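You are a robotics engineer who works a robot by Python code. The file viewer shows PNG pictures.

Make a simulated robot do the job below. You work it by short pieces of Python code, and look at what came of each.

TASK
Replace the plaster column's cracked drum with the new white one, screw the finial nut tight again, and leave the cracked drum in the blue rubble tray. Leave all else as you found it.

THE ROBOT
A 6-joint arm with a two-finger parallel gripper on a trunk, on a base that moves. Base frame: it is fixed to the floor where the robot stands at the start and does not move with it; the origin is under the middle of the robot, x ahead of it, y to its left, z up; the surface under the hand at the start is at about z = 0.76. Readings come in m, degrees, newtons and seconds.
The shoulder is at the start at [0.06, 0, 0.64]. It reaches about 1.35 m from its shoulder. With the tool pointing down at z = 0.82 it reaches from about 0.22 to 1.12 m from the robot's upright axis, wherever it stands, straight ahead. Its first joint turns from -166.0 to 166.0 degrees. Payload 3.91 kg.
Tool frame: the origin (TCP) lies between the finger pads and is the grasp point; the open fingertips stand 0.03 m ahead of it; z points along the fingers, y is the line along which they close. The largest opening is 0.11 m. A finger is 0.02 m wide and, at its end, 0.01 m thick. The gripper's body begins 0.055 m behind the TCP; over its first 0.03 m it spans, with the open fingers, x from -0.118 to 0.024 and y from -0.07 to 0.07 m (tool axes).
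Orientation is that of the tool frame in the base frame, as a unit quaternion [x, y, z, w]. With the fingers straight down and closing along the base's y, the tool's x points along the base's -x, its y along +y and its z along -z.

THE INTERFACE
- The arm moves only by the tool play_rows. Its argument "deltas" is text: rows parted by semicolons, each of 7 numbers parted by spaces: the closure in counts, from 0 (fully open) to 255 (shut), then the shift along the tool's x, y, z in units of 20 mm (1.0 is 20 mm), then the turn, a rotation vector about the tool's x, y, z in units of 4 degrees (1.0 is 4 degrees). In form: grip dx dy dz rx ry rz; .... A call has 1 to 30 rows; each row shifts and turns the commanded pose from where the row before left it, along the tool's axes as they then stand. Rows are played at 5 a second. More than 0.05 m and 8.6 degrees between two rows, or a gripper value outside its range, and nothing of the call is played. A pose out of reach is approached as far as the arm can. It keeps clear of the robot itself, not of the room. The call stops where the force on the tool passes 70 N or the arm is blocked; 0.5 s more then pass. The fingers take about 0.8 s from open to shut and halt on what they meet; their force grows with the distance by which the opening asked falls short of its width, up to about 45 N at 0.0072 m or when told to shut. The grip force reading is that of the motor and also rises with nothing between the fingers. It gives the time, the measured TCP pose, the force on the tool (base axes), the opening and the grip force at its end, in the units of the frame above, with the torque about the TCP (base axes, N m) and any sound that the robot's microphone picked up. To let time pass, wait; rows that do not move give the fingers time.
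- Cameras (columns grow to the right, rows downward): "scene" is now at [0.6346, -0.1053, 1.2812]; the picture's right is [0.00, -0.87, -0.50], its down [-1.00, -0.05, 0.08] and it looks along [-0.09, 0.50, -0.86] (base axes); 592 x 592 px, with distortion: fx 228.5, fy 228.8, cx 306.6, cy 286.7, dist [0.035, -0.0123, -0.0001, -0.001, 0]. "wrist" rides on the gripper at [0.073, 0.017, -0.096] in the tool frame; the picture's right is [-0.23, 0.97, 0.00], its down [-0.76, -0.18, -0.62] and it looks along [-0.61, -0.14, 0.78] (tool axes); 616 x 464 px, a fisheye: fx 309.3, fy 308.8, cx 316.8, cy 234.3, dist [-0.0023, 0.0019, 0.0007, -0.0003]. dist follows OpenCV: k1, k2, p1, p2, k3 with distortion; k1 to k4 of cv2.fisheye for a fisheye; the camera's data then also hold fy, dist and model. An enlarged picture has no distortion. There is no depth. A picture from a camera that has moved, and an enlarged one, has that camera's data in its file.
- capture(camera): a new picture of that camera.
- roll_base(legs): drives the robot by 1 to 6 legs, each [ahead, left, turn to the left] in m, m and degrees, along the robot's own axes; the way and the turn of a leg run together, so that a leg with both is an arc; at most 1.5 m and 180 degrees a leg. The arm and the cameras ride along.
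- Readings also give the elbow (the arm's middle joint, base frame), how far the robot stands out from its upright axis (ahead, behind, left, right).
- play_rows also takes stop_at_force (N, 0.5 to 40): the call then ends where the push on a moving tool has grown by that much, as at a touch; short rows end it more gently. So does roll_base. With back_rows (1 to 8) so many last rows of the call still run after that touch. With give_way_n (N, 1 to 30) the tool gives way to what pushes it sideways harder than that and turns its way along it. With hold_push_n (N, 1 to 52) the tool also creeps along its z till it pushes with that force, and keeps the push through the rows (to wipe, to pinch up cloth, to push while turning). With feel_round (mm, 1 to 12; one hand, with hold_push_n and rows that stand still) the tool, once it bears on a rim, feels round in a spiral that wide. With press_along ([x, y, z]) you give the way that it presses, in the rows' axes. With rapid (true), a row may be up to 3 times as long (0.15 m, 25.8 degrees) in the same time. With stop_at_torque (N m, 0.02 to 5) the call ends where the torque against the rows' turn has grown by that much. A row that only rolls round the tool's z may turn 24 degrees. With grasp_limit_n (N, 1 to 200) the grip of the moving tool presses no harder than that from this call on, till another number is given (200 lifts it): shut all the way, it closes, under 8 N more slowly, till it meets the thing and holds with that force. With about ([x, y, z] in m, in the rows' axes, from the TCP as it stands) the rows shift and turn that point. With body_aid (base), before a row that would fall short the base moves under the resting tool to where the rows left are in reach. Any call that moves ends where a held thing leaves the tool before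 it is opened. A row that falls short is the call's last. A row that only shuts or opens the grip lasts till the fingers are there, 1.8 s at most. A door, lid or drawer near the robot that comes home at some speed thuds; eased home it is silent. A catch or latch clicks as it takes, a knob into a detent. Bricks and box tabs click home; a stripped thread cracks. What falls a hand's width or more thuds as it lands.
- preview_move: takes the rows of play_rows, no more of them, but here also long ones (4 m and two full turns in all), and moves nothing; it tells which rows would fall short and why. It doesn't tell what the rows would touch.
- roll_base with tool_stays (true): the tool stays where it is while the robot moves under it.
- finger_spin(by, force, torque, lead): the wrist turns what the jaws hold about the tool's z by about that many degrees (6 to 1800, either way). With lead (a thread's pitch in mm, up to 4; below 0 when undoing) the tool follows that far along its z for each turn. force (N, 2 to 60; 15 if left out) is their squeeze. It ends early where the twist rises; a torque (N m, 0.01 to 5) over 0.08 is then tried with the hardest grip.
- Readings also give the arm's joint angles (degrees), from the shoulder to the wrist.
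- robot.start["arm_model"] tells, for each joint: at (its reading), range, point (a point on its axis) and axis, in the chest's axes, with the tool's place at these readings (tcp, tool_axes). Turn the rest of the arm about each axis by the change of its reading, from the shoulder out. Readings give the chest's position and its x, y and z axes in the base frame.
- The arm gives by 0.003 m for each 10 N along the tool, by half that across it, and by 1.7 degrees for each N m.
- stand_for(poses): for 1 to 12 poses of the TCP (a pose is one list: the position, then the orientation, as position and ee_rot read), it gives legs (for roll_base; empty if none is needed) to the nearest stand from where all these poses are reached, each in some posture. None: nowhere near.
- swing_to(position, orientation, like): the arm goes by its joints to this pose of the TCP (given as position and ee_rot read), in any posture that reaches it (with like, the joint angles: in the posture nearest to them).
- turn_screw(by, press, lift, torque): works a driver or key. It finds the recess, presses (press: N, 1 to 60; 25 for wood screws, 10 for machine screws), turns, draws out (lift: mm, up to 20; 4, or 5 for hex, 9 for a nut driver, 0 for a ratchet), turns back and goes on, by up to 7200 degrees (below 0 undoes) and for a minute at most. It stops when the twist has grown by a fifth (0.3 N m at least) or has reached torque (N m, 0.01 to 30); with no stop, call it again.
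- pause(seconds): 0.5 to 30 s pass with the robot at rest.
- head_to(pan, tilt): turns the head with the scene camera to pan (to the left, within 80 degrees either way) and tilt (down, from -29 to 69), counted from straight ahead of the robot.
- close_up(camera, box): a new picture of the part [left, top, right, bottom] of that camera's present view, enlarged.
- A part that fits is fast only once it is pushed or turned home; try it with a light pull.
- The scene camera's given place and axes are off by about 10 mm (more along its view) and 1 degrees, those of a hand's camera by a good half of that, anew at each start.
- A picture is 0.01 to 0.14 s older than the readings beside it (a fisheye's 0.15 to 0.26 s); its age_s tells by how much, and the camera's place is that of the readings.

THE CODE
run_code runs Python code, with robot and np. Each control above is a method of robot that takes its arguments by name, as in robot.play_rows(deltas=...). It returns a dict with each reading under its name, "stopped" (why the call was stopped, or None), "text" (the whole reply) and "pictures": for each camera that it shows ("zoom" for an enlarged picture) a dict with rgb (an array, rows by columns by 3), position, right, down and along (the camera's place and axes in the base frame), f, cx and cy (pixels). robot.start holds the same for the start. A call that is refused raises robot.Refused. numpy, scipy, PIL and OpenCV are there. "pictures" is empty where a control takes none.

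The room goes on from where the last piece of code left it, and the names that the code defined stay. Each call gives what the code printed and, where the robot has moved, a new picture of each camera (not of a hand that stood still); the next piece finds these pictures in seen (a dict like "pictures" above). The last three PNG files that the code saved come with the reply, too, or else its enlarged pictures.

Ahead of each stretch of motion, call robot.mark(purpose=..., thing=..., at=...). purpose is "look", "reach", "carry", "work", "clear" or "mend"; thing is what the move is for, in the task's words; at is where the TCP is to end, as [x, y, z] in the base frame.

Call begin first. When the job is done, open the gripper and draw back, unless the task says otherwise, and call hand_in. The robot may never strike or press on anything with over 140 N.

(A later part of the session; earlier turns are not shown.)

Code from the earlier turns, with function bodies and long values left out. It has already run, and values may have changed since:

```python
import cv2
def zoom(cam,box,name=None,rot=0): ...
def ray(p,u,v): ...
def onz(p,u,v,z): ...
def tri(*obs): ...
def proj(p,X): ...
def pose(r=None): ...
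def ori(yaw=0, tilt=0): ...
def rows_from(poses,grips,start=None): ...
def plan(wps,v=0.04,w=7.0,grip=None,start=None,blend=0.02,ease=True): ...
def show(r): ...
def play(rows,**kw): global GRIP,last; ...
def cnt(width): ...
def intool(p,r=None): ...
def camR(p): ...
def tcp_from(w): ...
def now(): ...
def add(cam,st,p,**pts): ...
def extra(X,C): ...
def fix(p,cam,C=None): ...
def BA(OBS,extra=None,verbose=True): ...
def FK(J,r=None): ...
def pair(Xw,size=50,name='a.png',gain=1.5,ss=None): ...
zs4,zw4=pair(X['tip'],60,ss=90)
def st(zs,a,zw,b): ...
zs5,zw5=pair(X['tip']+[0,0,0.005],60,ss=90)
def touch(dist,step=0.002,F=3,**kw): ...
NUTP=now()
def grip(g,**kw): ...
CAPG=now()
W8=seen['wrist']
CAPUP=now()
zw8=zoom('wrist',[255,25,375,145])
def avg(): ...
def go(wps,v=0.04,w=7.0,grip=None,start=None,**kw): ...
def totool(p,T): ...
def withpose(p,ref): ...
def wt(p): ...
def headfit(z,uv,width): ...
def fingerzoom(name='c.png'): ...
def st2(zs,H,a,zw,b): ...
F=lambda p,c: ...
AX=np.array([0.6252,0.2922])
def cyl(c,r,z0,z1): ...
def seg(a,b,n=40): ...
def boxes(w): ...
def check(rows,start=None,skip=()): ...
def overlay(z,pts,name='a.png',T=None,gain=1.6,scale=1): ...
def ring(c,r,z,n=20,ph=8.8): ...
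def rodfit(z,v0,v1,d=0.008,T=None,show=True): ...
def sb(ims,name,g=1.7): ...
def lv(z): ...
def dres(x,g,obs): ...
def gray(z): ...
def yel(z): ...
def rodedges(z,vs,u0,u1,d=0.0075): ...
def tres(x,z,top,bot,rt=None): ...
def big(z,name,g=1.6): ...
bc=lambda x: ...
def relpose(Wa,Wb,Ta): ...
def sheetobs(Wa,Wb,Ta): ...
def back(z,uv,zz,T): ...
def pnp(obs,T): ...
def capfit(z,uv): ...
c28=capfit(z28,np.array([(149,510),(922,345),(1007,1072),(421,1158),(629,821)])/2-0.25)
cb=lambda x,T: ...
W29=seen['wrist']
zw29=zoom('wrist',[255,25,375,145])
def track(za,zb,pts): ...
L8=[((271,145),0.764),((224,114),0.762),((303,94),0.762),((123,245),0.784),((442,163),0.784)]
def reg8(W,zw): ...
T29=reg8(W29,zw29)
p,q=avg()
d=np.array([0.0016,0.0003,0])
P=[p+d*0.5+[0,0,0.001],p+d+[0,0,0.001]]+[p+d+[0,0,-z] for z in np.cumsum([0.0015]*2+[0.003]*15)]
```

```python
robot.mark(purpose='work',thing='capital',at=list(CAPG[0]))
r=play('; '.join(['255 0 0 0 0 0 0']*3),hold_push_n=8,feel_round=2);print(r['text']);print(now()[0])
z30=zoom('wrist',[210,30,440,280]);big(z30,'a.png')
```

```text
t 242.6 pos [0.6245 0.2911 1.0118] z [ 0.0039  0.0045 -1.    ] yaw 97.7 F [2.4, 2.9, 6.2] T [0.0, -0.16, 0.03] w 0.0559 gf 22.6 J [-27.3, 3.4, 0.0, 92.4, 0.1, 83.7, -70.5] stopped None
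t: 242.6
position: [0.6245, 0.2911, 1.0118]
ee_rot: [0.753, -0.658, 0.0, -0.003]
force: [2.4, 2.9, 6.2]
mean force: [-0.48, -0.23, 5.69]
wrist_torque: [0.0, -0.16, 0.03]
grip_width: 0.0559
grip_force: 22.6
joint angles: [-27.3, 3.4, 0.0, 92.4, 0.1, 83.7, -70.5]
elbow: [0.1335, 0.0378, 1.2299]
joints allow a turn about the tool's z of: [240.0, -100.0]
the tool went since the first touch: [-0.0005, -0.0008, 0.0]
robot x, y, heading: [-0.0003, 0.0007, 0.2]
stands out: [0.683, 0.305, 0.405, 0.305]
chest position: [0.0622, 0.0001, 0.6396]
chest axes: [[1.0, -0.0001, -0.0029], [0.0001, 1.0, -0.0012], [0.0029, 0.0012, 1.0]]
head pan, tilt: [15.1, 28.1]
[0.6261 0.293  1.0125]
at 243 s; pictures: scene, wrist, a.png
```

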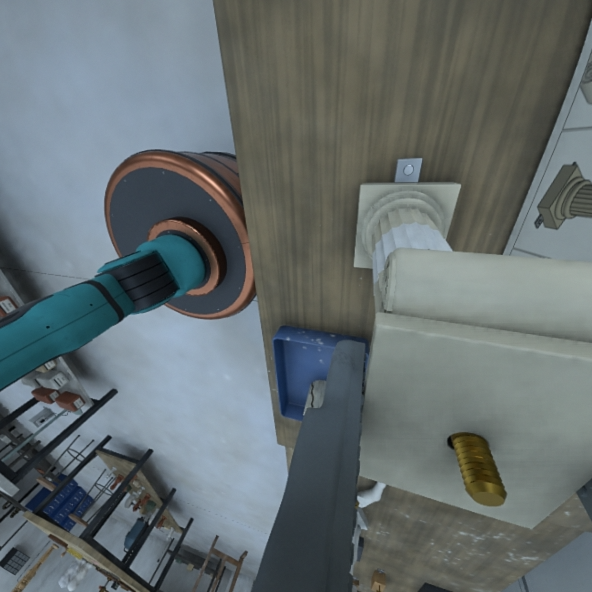

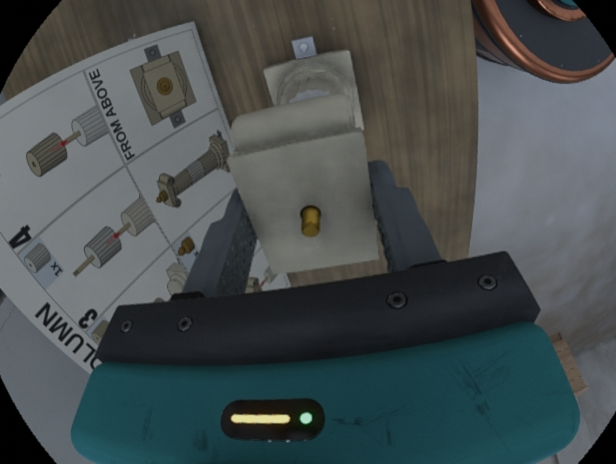

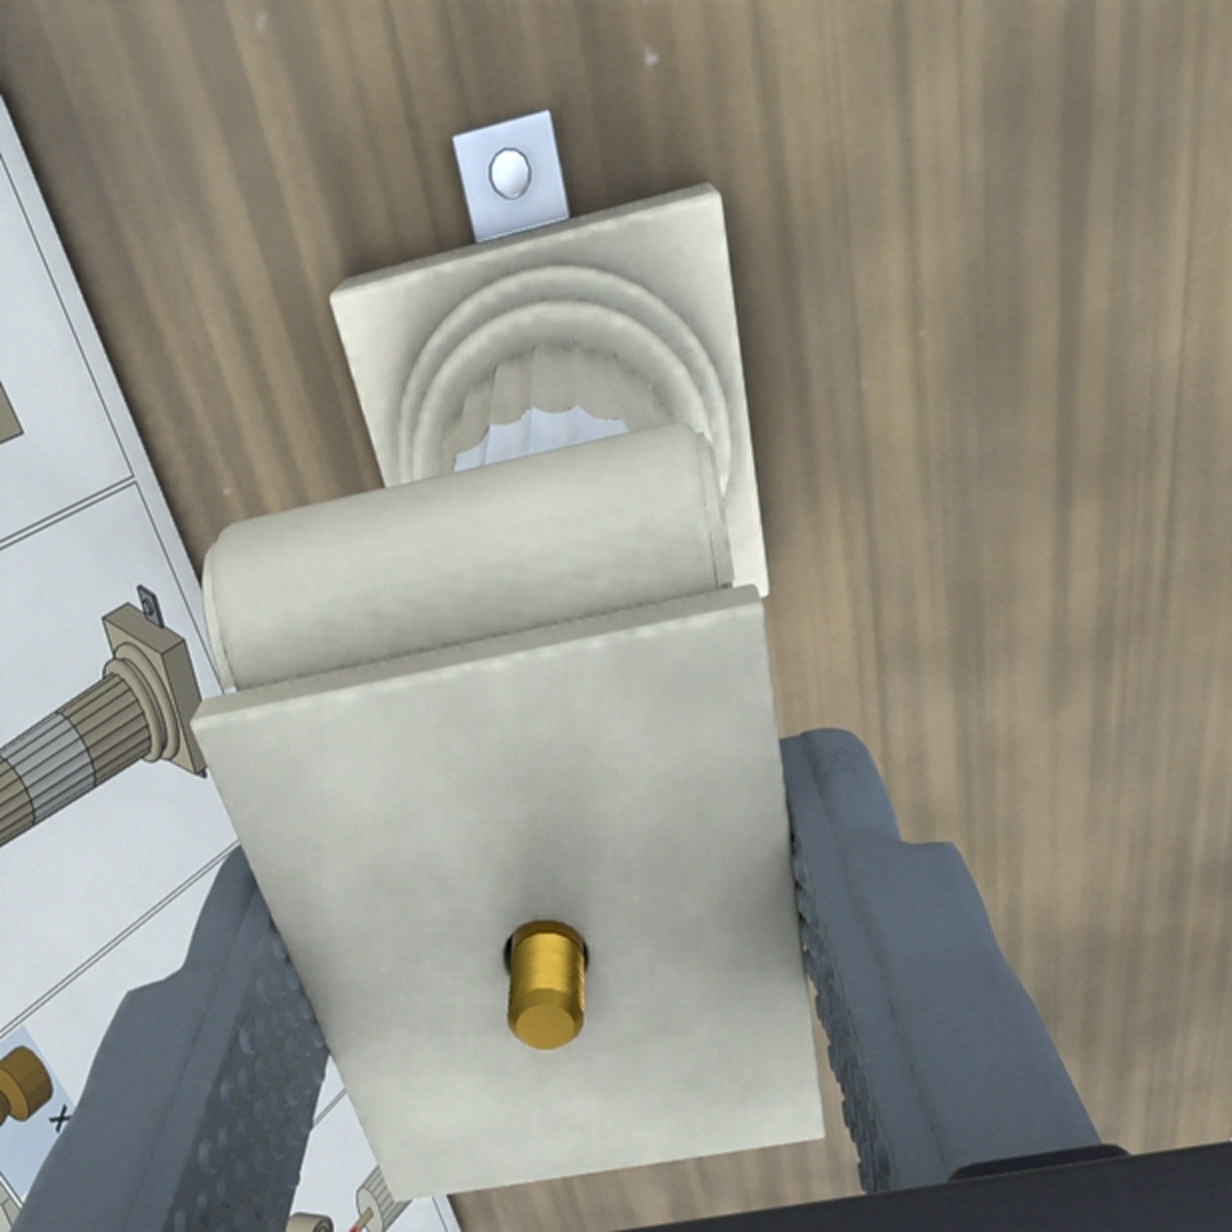

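```python
robot.mark(purpose='clear',thing='capital',at=[*AX,1.06])
r=play('255 0 0 -0.06 0 0 -0.28; %d 0 0 0 0 0 0'%cnt(0.074))
robot.mark(purpose='reach',thing='finial nut',at=list(NUTP[0]))
p,q=avg();NP=np.array([0.509,0.571,0.7917])
rows1,_=plan([(p+[0,0,0.05],q),([0.56,0.43,1.04],ori(98.8)),(NP+[0,0,0.09],ori(98.8)),(NP+[0,0,0.018],ori(98.8))],start=(p,q))
rr=[x.split() for x in rows1.split(';')]
for i,x in enumerate(rr): x[0]='%d'%np.interp(i,[3,8],[cnt(0.074),cnt(0.046)])
r=play('; '.join(' '.join(x) for x in rr));print(now()[0])
z31=zoom('wrist',[270,145,350,225]);big(z31,'a.png');sb([zw4],'b.png')
```

```text
t 243.3 pos [0.6241 0.2897 1.0098] z [ 0.0039  0.0046 -1.    ] yaw 99.7 F [-0.2, 0.4, 0.1] T [0.06, -0.02, -0.01] w 0.0739 gf 0.1 J [-27.2, 3.3, 0.0, 92.7, 0.1, 83.5, -72.4] stopped None
t 246.7 pos [0.5099 0.5705 0.8073] z [-0.0026 -0.003  -1.    ] yaw 98.9 F [0.1, 1.1, -0.6] T [-0.04, -0.02, -0.01] w 0.0461 gf 0.1 J [-51.8, 15.8, 0.0, 98.5, -0.1, 65.8, -47.1] stopped None
[0.5094 0.5718 0.8081]
at 247 s; pictures: scene, wrist, a.png, b.png
```

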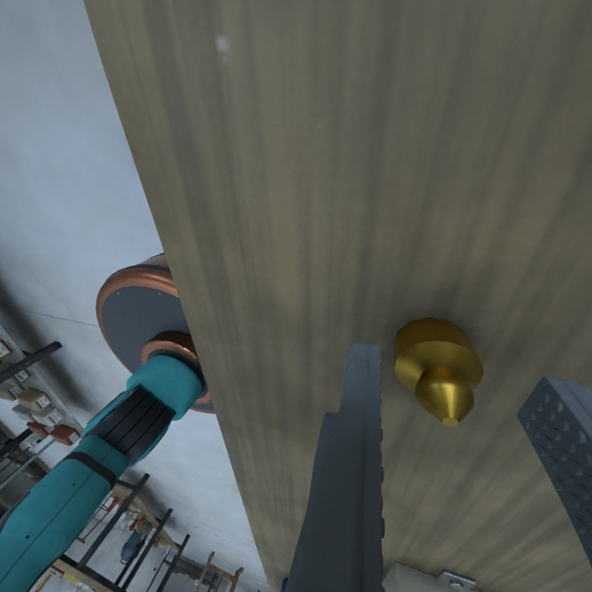

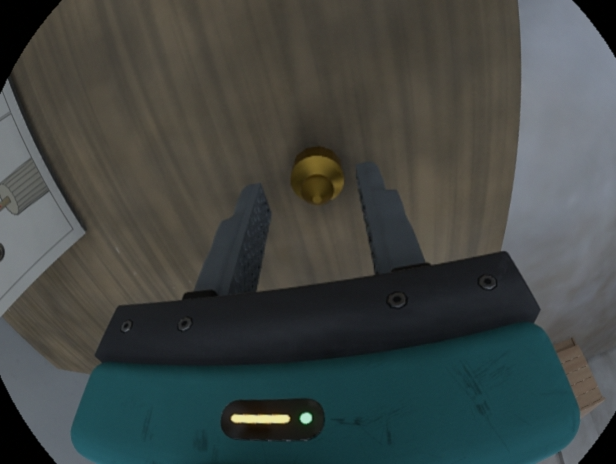

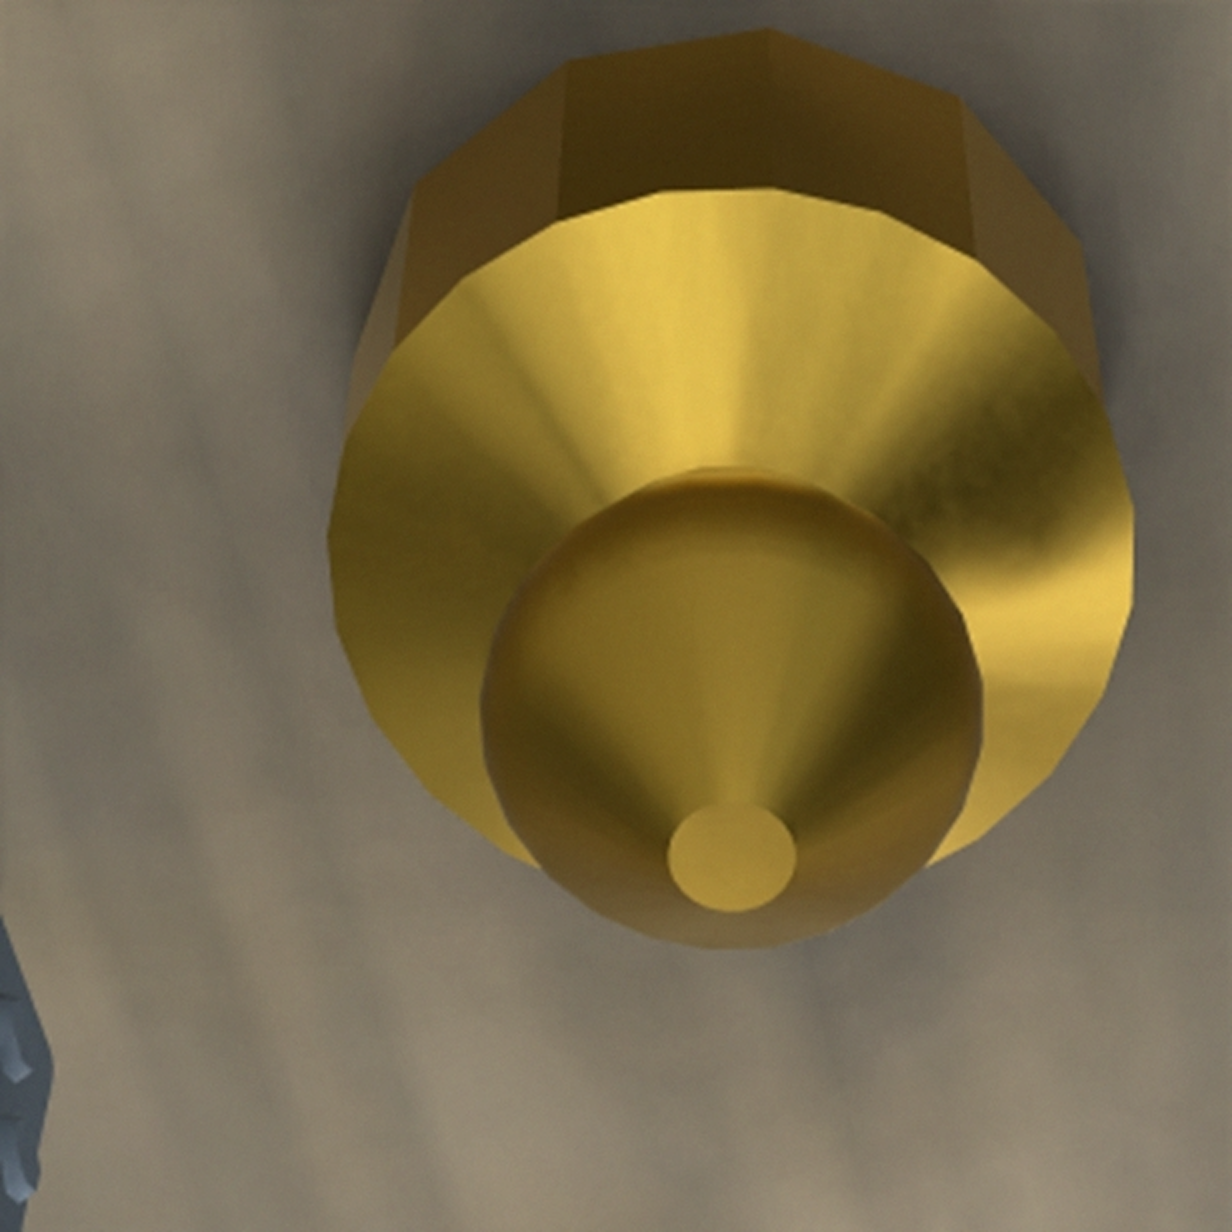

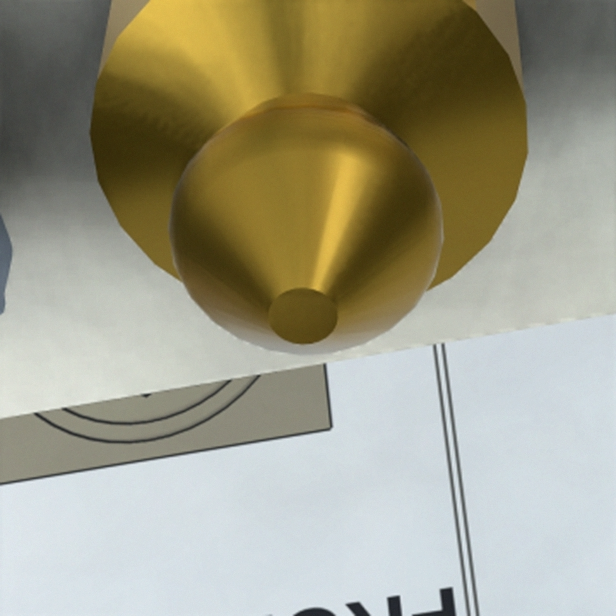

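```python
def ringpos(z,a,b,D):
    o,d1=ray(wt(z),*a);o,d2=ray(wt(z),*b);m=(d1+d2)/np.linalg.norm(d1+d2);return o+m*D/2/np.tan(np.arccos(d1@d2)/2)
for D in (0.0272,0.0276,0.028):
    print(D,ringpos(zw4,(90,135),(528,139),D),ringpos(zw5,(103,146),(553,150),D),ringpos(z31,(163.5,274),(567.5,275),D))
f=wt(z31)
for zt in (0.015,0.016,0.017):
    t=onz(f,366,428,zt);print(t,[(round(float(np.linalg.norm(v[:2])),4),round(float(np.degrees(np.arctan2(v[1],v[0]))),1)) for v in [onz(f,u/2,v/2,zt+0.0335)-t for u,v in [(414,186),(567,60),(771,28),(961,97),(1082,242)]]])
zf31=zoom('scene',[360,310,500,450]);big(zf31,'a.png',1.3)
```

```text
0.0272 [ 0.0017 -0.      0.0192] [0.0022 0.0009 0.0149] [0.003  0.0037 0.0347]
0.0276 [ 0.0006 -0.0003  0.021 ] [0.0012 0.0006 0.0166] [0.002  0.0035 0.0367]
0.028 [-0.0005 -0.0006  0.0228] [0.0001 0.0004 0.0184] [0.0009 0.0032 0.0388]
[0.003  0.0038 0.015 ] [(0.0132, -46.2), (0.0129, -14.4), (0.0127, 18.0), (0.0129, 50.0), (0.0132, 80.9)]
[0.0024 0.0036 0.016 ] [(0.0134, -45.7), (0.0131, -14.2), (0.0129, 17.9), (0.013, 49.6), (0.0134, 80.3)]
[0.0018 0.0035 0.017 ] [(0.0135, -45.2), (0.0133, -13.9), (0.0131, 17.8), (0.0132, 49.3), (0.0135, 79.8)]
at 247 s; pictures: a.png
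```

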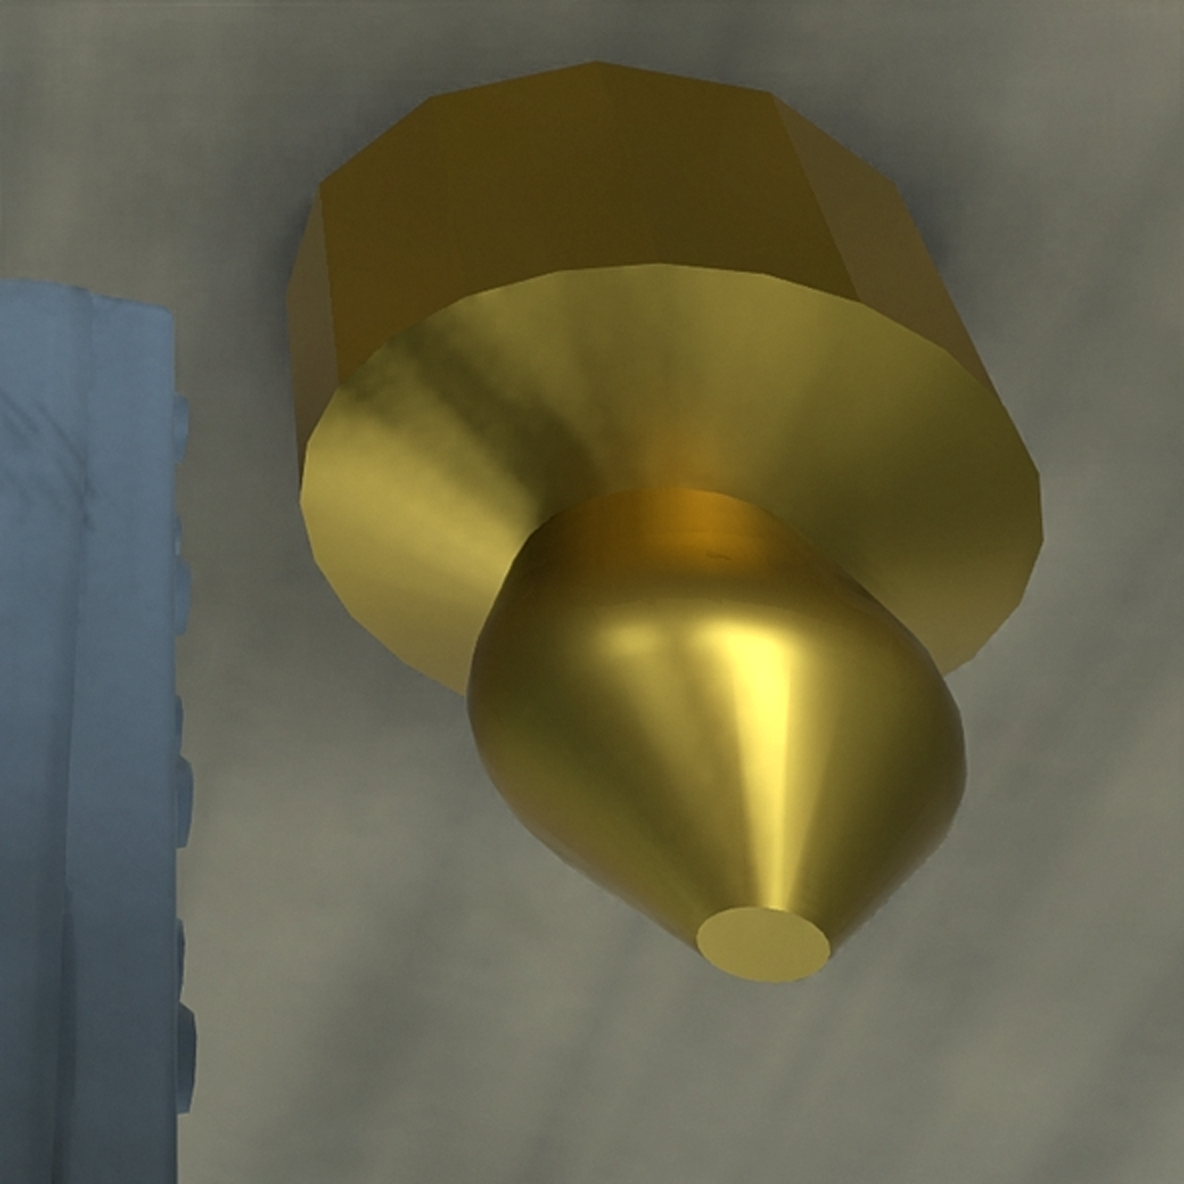

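```python
H31=headfit(zf31,(86.5,155),0.0461);t=st2(zf31,H31,(381.5,472.5),z31,(366,428))
p,q=avg()
r=go([(p+q.apply([0.0015,0.0034,0.0160]),ori(96.5))],v=0.012,grip=cnt(0.04))
z32=zoom('wrist',[270,155,350,235]);zs32=zoom('scene',[370,330,540,500]);sb([z32],'a.png');sb([zs32],'b.png',1.3)
```

```text
head delta deg [1.1361 2.262 ]
tool [0.0022 0.0026 0.0157] [0.0011, 0.0011] world [0.5074 0.5685 0.7925]
t 247.8 pos [0.5071 0.5686 0.792 ] z [ 0.0031 -0.0055 -1.    ] yaw 96.3 F [0.5, -0.2, 0.5] T [0.02, 0.0, 0.0] w 0.0399 gf 0.0 J [-52.1, 15.9, 0.0, 99.9, -0.4, 64.0, -44.1] stopped None
  cam-tcp [0.5062 0.5713 0.7944] [ 0.0031  0.0003 -1.    ] yaw 96.36
at 248 s; pictures: scene, wrist, a.png, b.png
```

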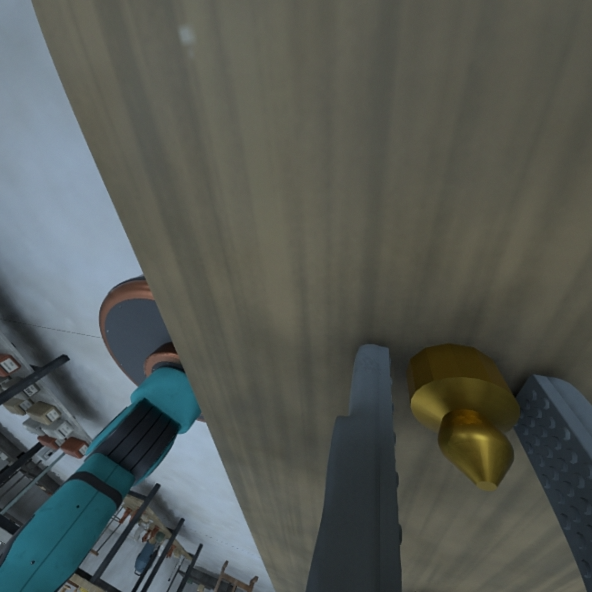

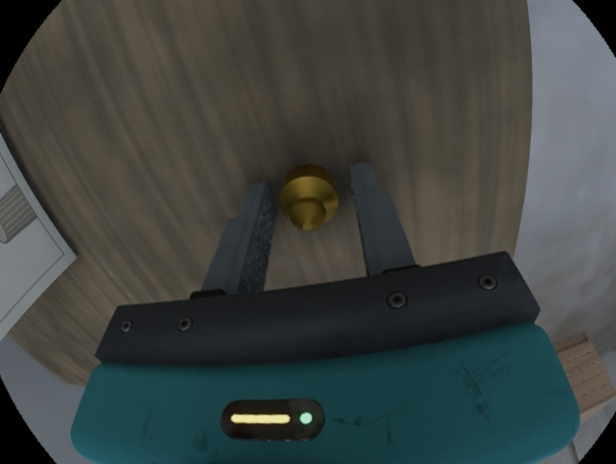

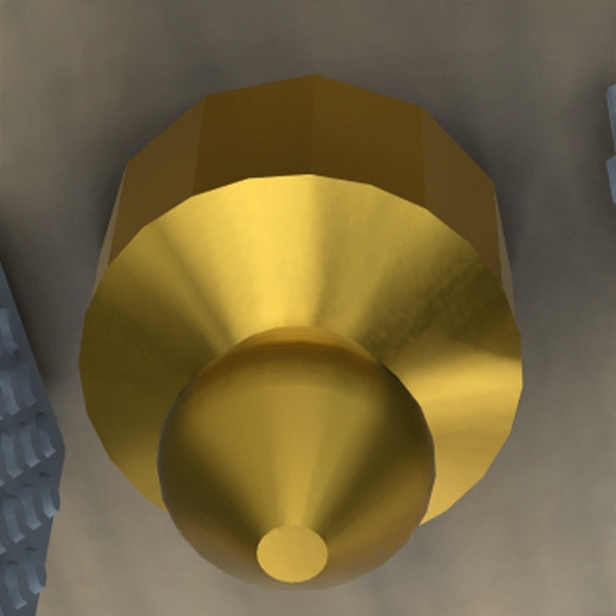

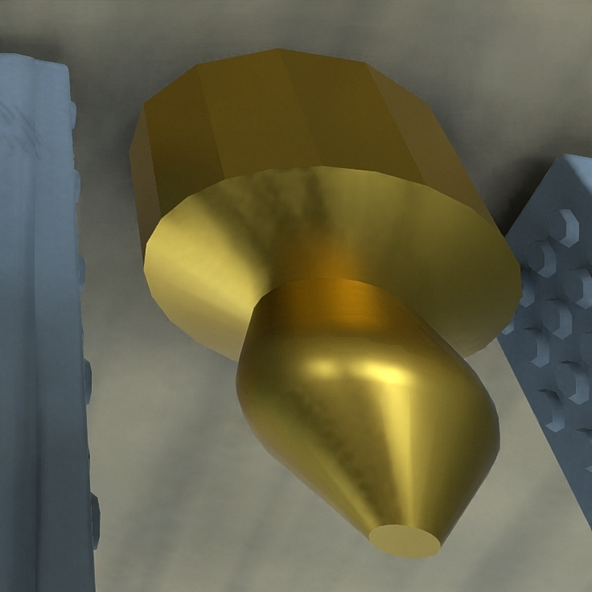

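```python
print(ringpos(z32,(79,362),(523,365),0.0278))
H32=headfit(zs32,(69,66),0.0399);t=st2(zs32,H32,(405,541),z32,(292,554))
r=grip(255,grasp_limit_n=25)
if 0.025<r['grip_width']<0.029:
    robot.mark(purpose='carry',thing='finial nut',at=[*AX,1.046])
    p,q=avg()
    r=go([(p+[0,0,0.09],q),([0.55,0.44,1.06],ori(98)),([0.6252,0.2928,1.085],ori(98.8)),([0.6252,0.2928,1.072],ori(98.8))],v=0.035)
    z33=zoom('wrist',[220,80,400,260]);zs33=zoom('scene',[340,230,592,500]);big(z33,'a.png');big(zs33,'b.png',1.3)
```

```text
[ 0.0003 -0.0009  0.0195]
head delta deg [1.1399 2.2903]
tool [-0.0001 -0.0014 -0.0003] [0.0003, 0.0003] world [0.508  0.5702 0.7939]
t 248.8 pos [0.5057 0.5694 0.7923] z [ 0.0016 -0.0042 -1.    ] yaw 96.3 F [-0.2, 0.2, 1.9] T [0.05, -0.02, 0.01] w 0.027 gf 21.7 J [-52.0, 15.9, 0.0, 99.9, -0.4, 64.1, -44.1] stopped None
t 252.8 pos [0.6259 0.2914 1.0693] z [-0.0024 -0.0059 -1.    ] yaw 98.8 F [0.1, 0.4, -0.7] T [-0.03, 0.0, -0.01] w 0.027 gf 21.9 J [-27.3, 3.9, 0.0, 85.8, -0.1, 90.3, -71.3] stopped None
  cam-tcp [0.6268 0.2927 1.0706] [-0.0063  0.0006 -1.    ] yaw 98.68
at 253 s; pictures: scene, wrist, a.png, b.png
```

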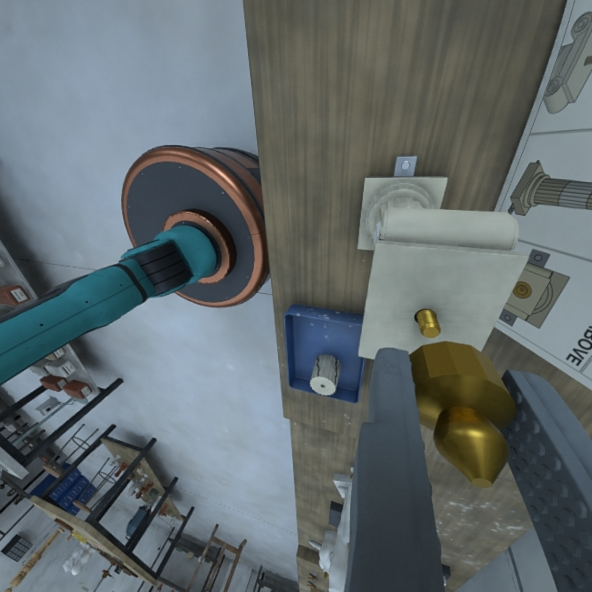

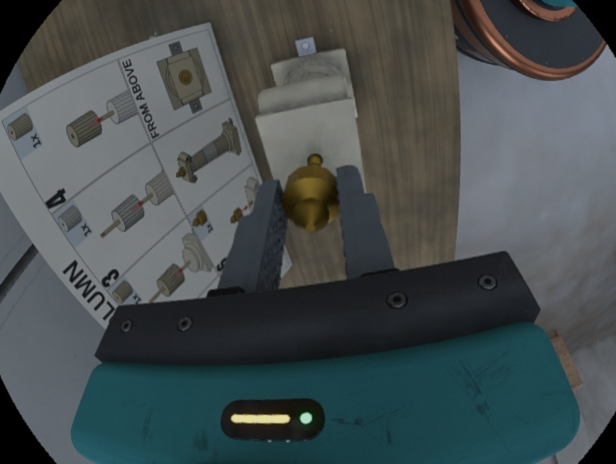

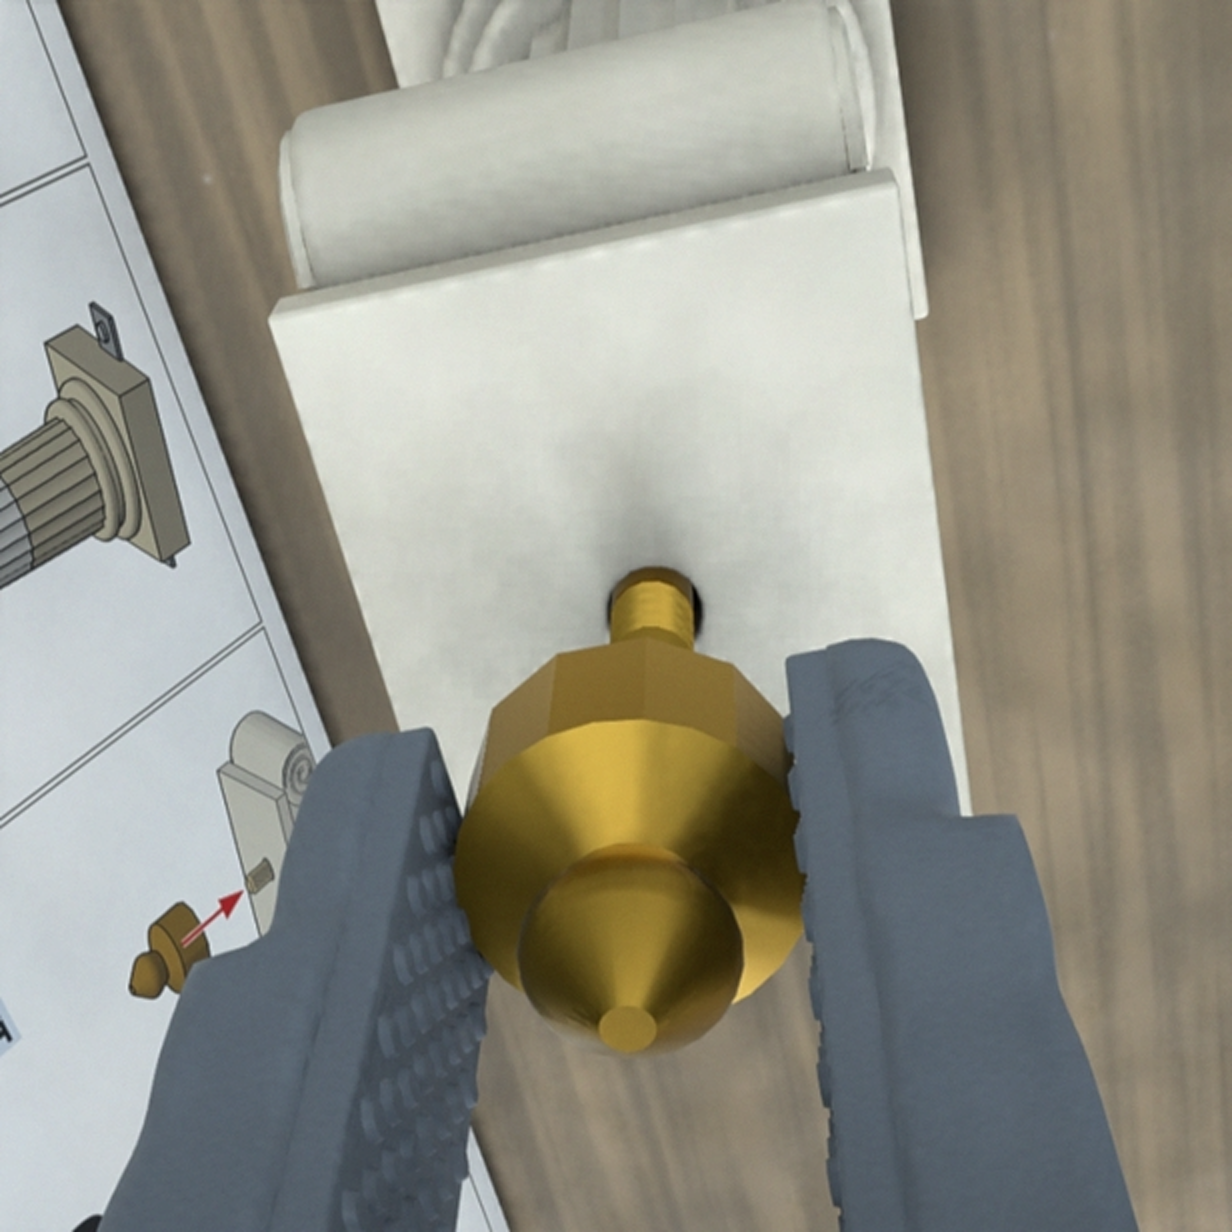

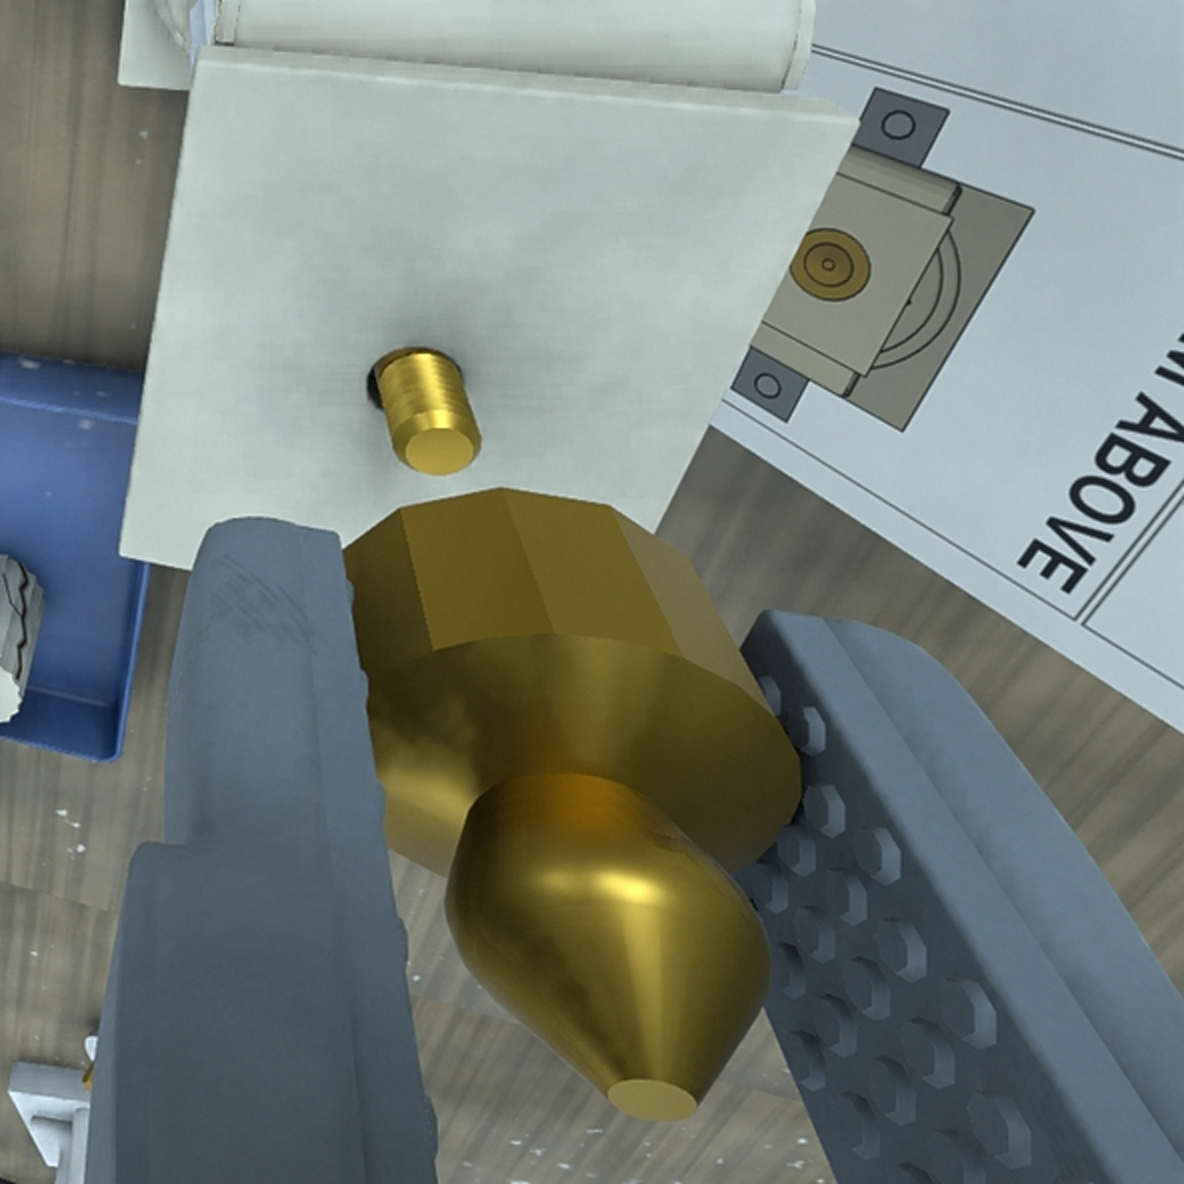

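```python
H33=headfit(zs33,(169.5,266),0.027)
tn=st2(zs33,H33,(326,550),z33,(313.5,514.5))
th=st2(zs33,H33,(207.5,192),z33,(327.5,304.5))
print('rod base',st2(zs33,H33,(210,192),z33,(326,304)))
print('rod tip by scene',onz(withpose(zs33,H33),219.5,226,th[2]-0.011))
f=wt(z33);g_=withpose(zs33,H33)
for zz in (th[2]-0.001,th[2],th[2]+0.001):
    a,b=onz(f,134.5,160,zz),onz(f,448,92.5,zz);print(zz,a,b,np.linalg.norm(a-b),onz(f,326,304,zz))
print('nut verts w',[onz(f,u/2,v/2,tn[2]+0.0335) for u,v in [(491,709),(555,654),(646,638),(733,665)]])
print('nut verts s',[onz(g_,u/2,v/2,tn[2]+0.0335) for u,v in [(400,509),(500,487),(610,505),(689,560)]])
W33=seen['wrist'];zw33=zoom('wrist',[255,25,375,145]);T33=reg8(W33,zw33);print(T33[0],T33[0]+T33[1].apply([0,0,0.055]),T33[1].apply([0,0,1]))
```

```text
head delta deg [1.1643 2.2401]
tool [-0.0008 -0.0002 -0.0005] [0.0002, 0.0002] world [0.6264 0.2928 1.0708]
tool [-0.0003  0.0009  0.0662] [0.0006, 0.0006] world [0.6251 0.292  1.0042]
tool [-0.0003  0.0005  0.0664] [0.0007, 0.0007] world [0.6255 0.292  1.004 ]
rod base [-0.0003  0.0005  0.0664]
rod tip by scene [ 0.0001 -0.0002  0.0552]
0.0651735544517477 [ 0.0336 -0.0254  0.0652] [0.0328 0.0295 0.0652] 0.05491884246288828 [0.0005 0.0014 0.0652]
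0.0661735544517477 [ 0.0334 -0.0257  0.0662] [0.0326 0.0295 0.0662] 0.055244358001017 [0.     0.0013 0.0662]
0.0671735544517477 [ 0.0331 -0.026   0.0672] [0.0324 0.0296 0.0672] 0.055569873539145706 [-0.0004  0.0012  0.0672]
nut verts w [array([ 0.0087, -0.0097,  0.033 ]), array([ 0.0123, -0.0035,  0.033 ]), array([0.0121, 0.0038, 0.033 ]), array([0.0084, 0.01  , 0.033 ])]
nut verts s [array([-0.0105,  0.0093,  0.033 ]), array([-0.0143,  0.003 ,  0.033 ]), array([-0.0142, -0.0045,  0.033 ]), array([-0.0102, -0.011 ,  0.033 ])]
[[267.5886 141.8372]
 [220.383  110.6961]
 [299.7003  90.2171]
 [119.8571 242.867 ]
 [439.7791 158.8981]]
pnp 164 [ 0.0012  0.0006 -0.0009 -0.0056 -0.0018  0.0033] 0.0359063894342313
[0.6268 0.2933 1.072 ] [0.6265 0.2933 1.017 ] [-0.0054 -0.0001 -1.    ]
at 253 s; pictures: 378_zoom.png
```

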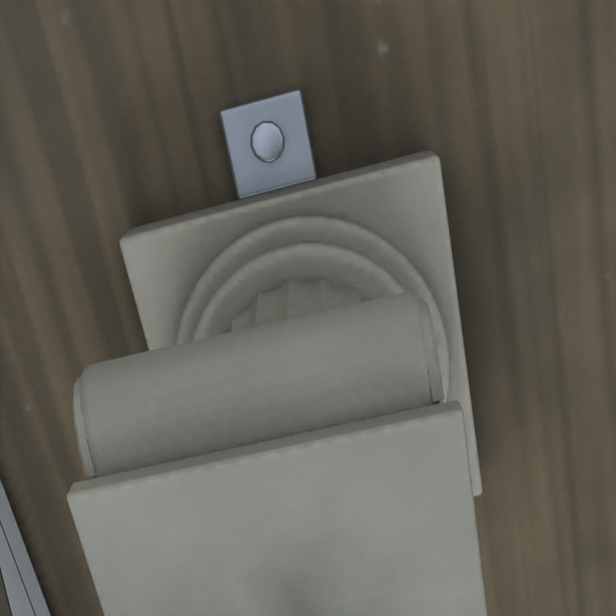

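```python
p,q=avg();d=q.apply([0.0005,0.0009,0])
P=[p+d*min(1,i/2)+[0,0,-z] for i,z in enumerate(np.cumsum([0.004]*4+[0.002]*8),1)]
r=play(rows_from([(x,q) for x in P],[255]*len(P),start=(p,q)),stop_at_force=4);print(now()[0])
z34=zoom('wrist',[210,85,410,285]);zs34=zoom('scene',[340,230,592,500]);big(z34,'a.png');big(zs34,'b.png',1.3)
```

```text
t 255.8 pos [0.6249 0.2919 1.0416] z [-0.0011 -0.0043 -1.    ] yaw 98.8 F [3.7, 2.1, -1.2] T [0.03, -0.11, 0.0] w 0.027 gf 21.9 J [-27.4, 3.6, 0.0, 89.1, -0.2, 87.2, -71.2] stopped stopped in row 12: the force on the tool changed by as much as was asked; the commanded pose now lies on the row's line, as far along as the tool got
[0.6267 0.2918 1.0413]
at 256 s; pictures: scene, wrist, a.png, b.png
```

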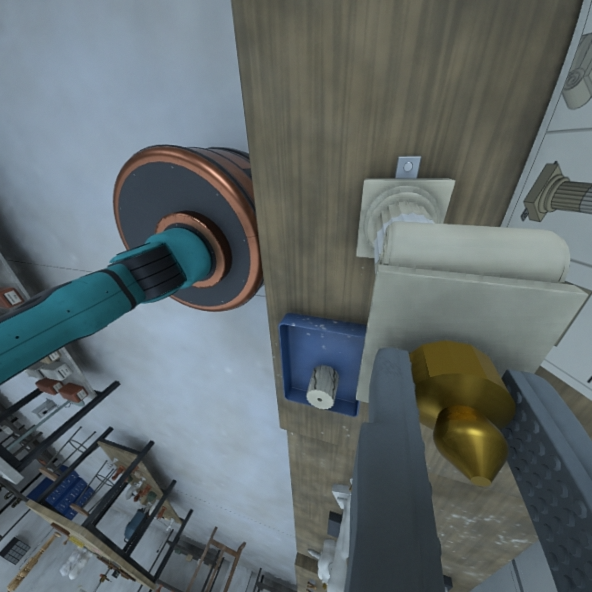

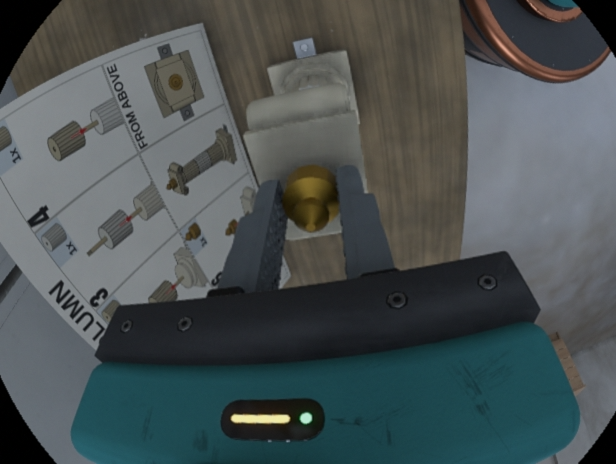

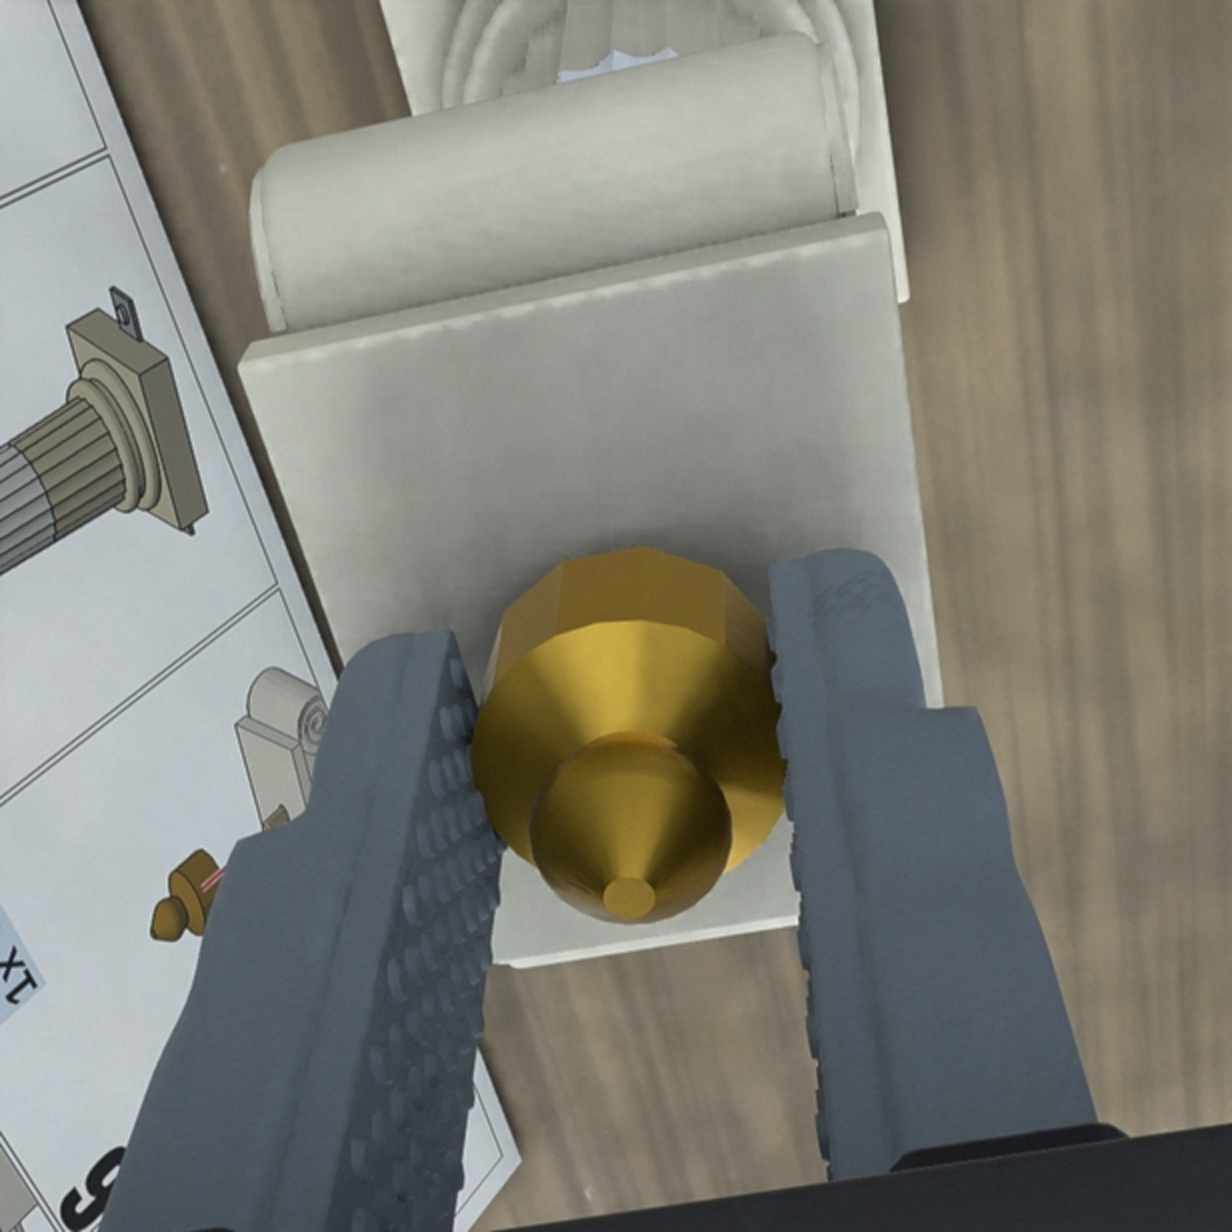

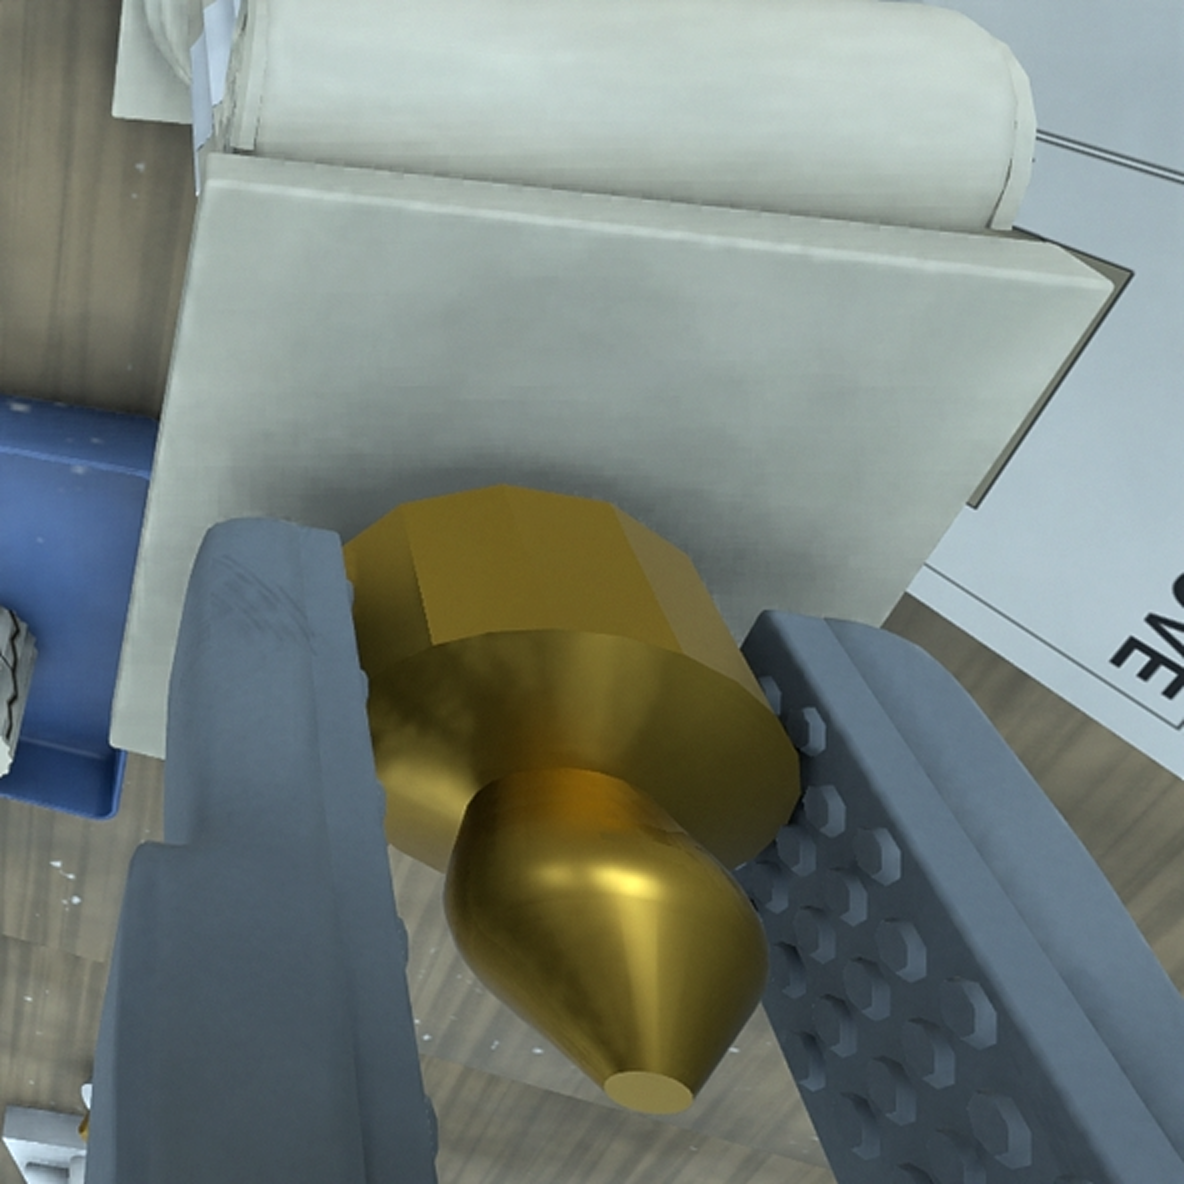

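```python
robot.mark(purpose='work',thing='finial nut',at=[*AX,1.0365])
p,q=avg();r=go([(p+[0.0005,0.0003,-0.0005],q)],grasp_limit_n=200,grip=cnt(0.0235))
r=robot.finger_spin(by=1080,force=15,lead=1.25);last=r;print(r['text']);print(now()[0])
z35=zoom('wrist',[210,85,410,285]);zs35=zoom('scene',[340,230,592,500]);big(z35,'a.png');big(zs35,'b.png',1.3)
```

```text
t 257.3 pos [0.625  0.2919 1.0416] z [-0.0026 -0.003  -1.    ] yaw 98.8 F [1.7, 3.5, -1.3] T [0.05, -0.06, -0.02] w 0.027 gf 22.0 J [-27.3, 3.6, 0.0, 89.1, -0.1, 87.2, -71.3] stopped None
  cam-tcp [0.6267 0.2917 1.0412] [-0.0015 -0.     -1.    ] yaw 98.58
t: 302.9
position: [0.6258, 0.2922, 1.0374]
ee_rot: [0.648, 0.762, 0.001, -0.002]
force: [1.2, -0.6, 1.0]
mean force: [-0.5, 0.04, -0.91]
wrist_torque: [-0.01, 0.01, 0.03]
grip_width: 0.042
grip_force: 0.2
joint angles: [-27.3, 3.6, 0.0, 89.4, 0.2, 86.7, 108.1]
elbow: [0.1357, 0.0383, 1.2285]
robot x, y, heading: [-0.0004, 0.0006, 0.2]
stands out: [0.694, 0.305, 0.393, 0.305]
chest position: [0.0625, 0.0012, 0.6397]
chest axes: [[1.0, 0.0, -0.003], [0.0, 1.0, -0.0011], [0.003, 0.0011, 1.0]]
head pan, tilt: [15.1, 28.1]
fingers rolled: 1080.0
strokes: 7
[0.6258 0.293  1.0395]
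at 303 s; pictures: scene, wrist, a.png, b.png
```

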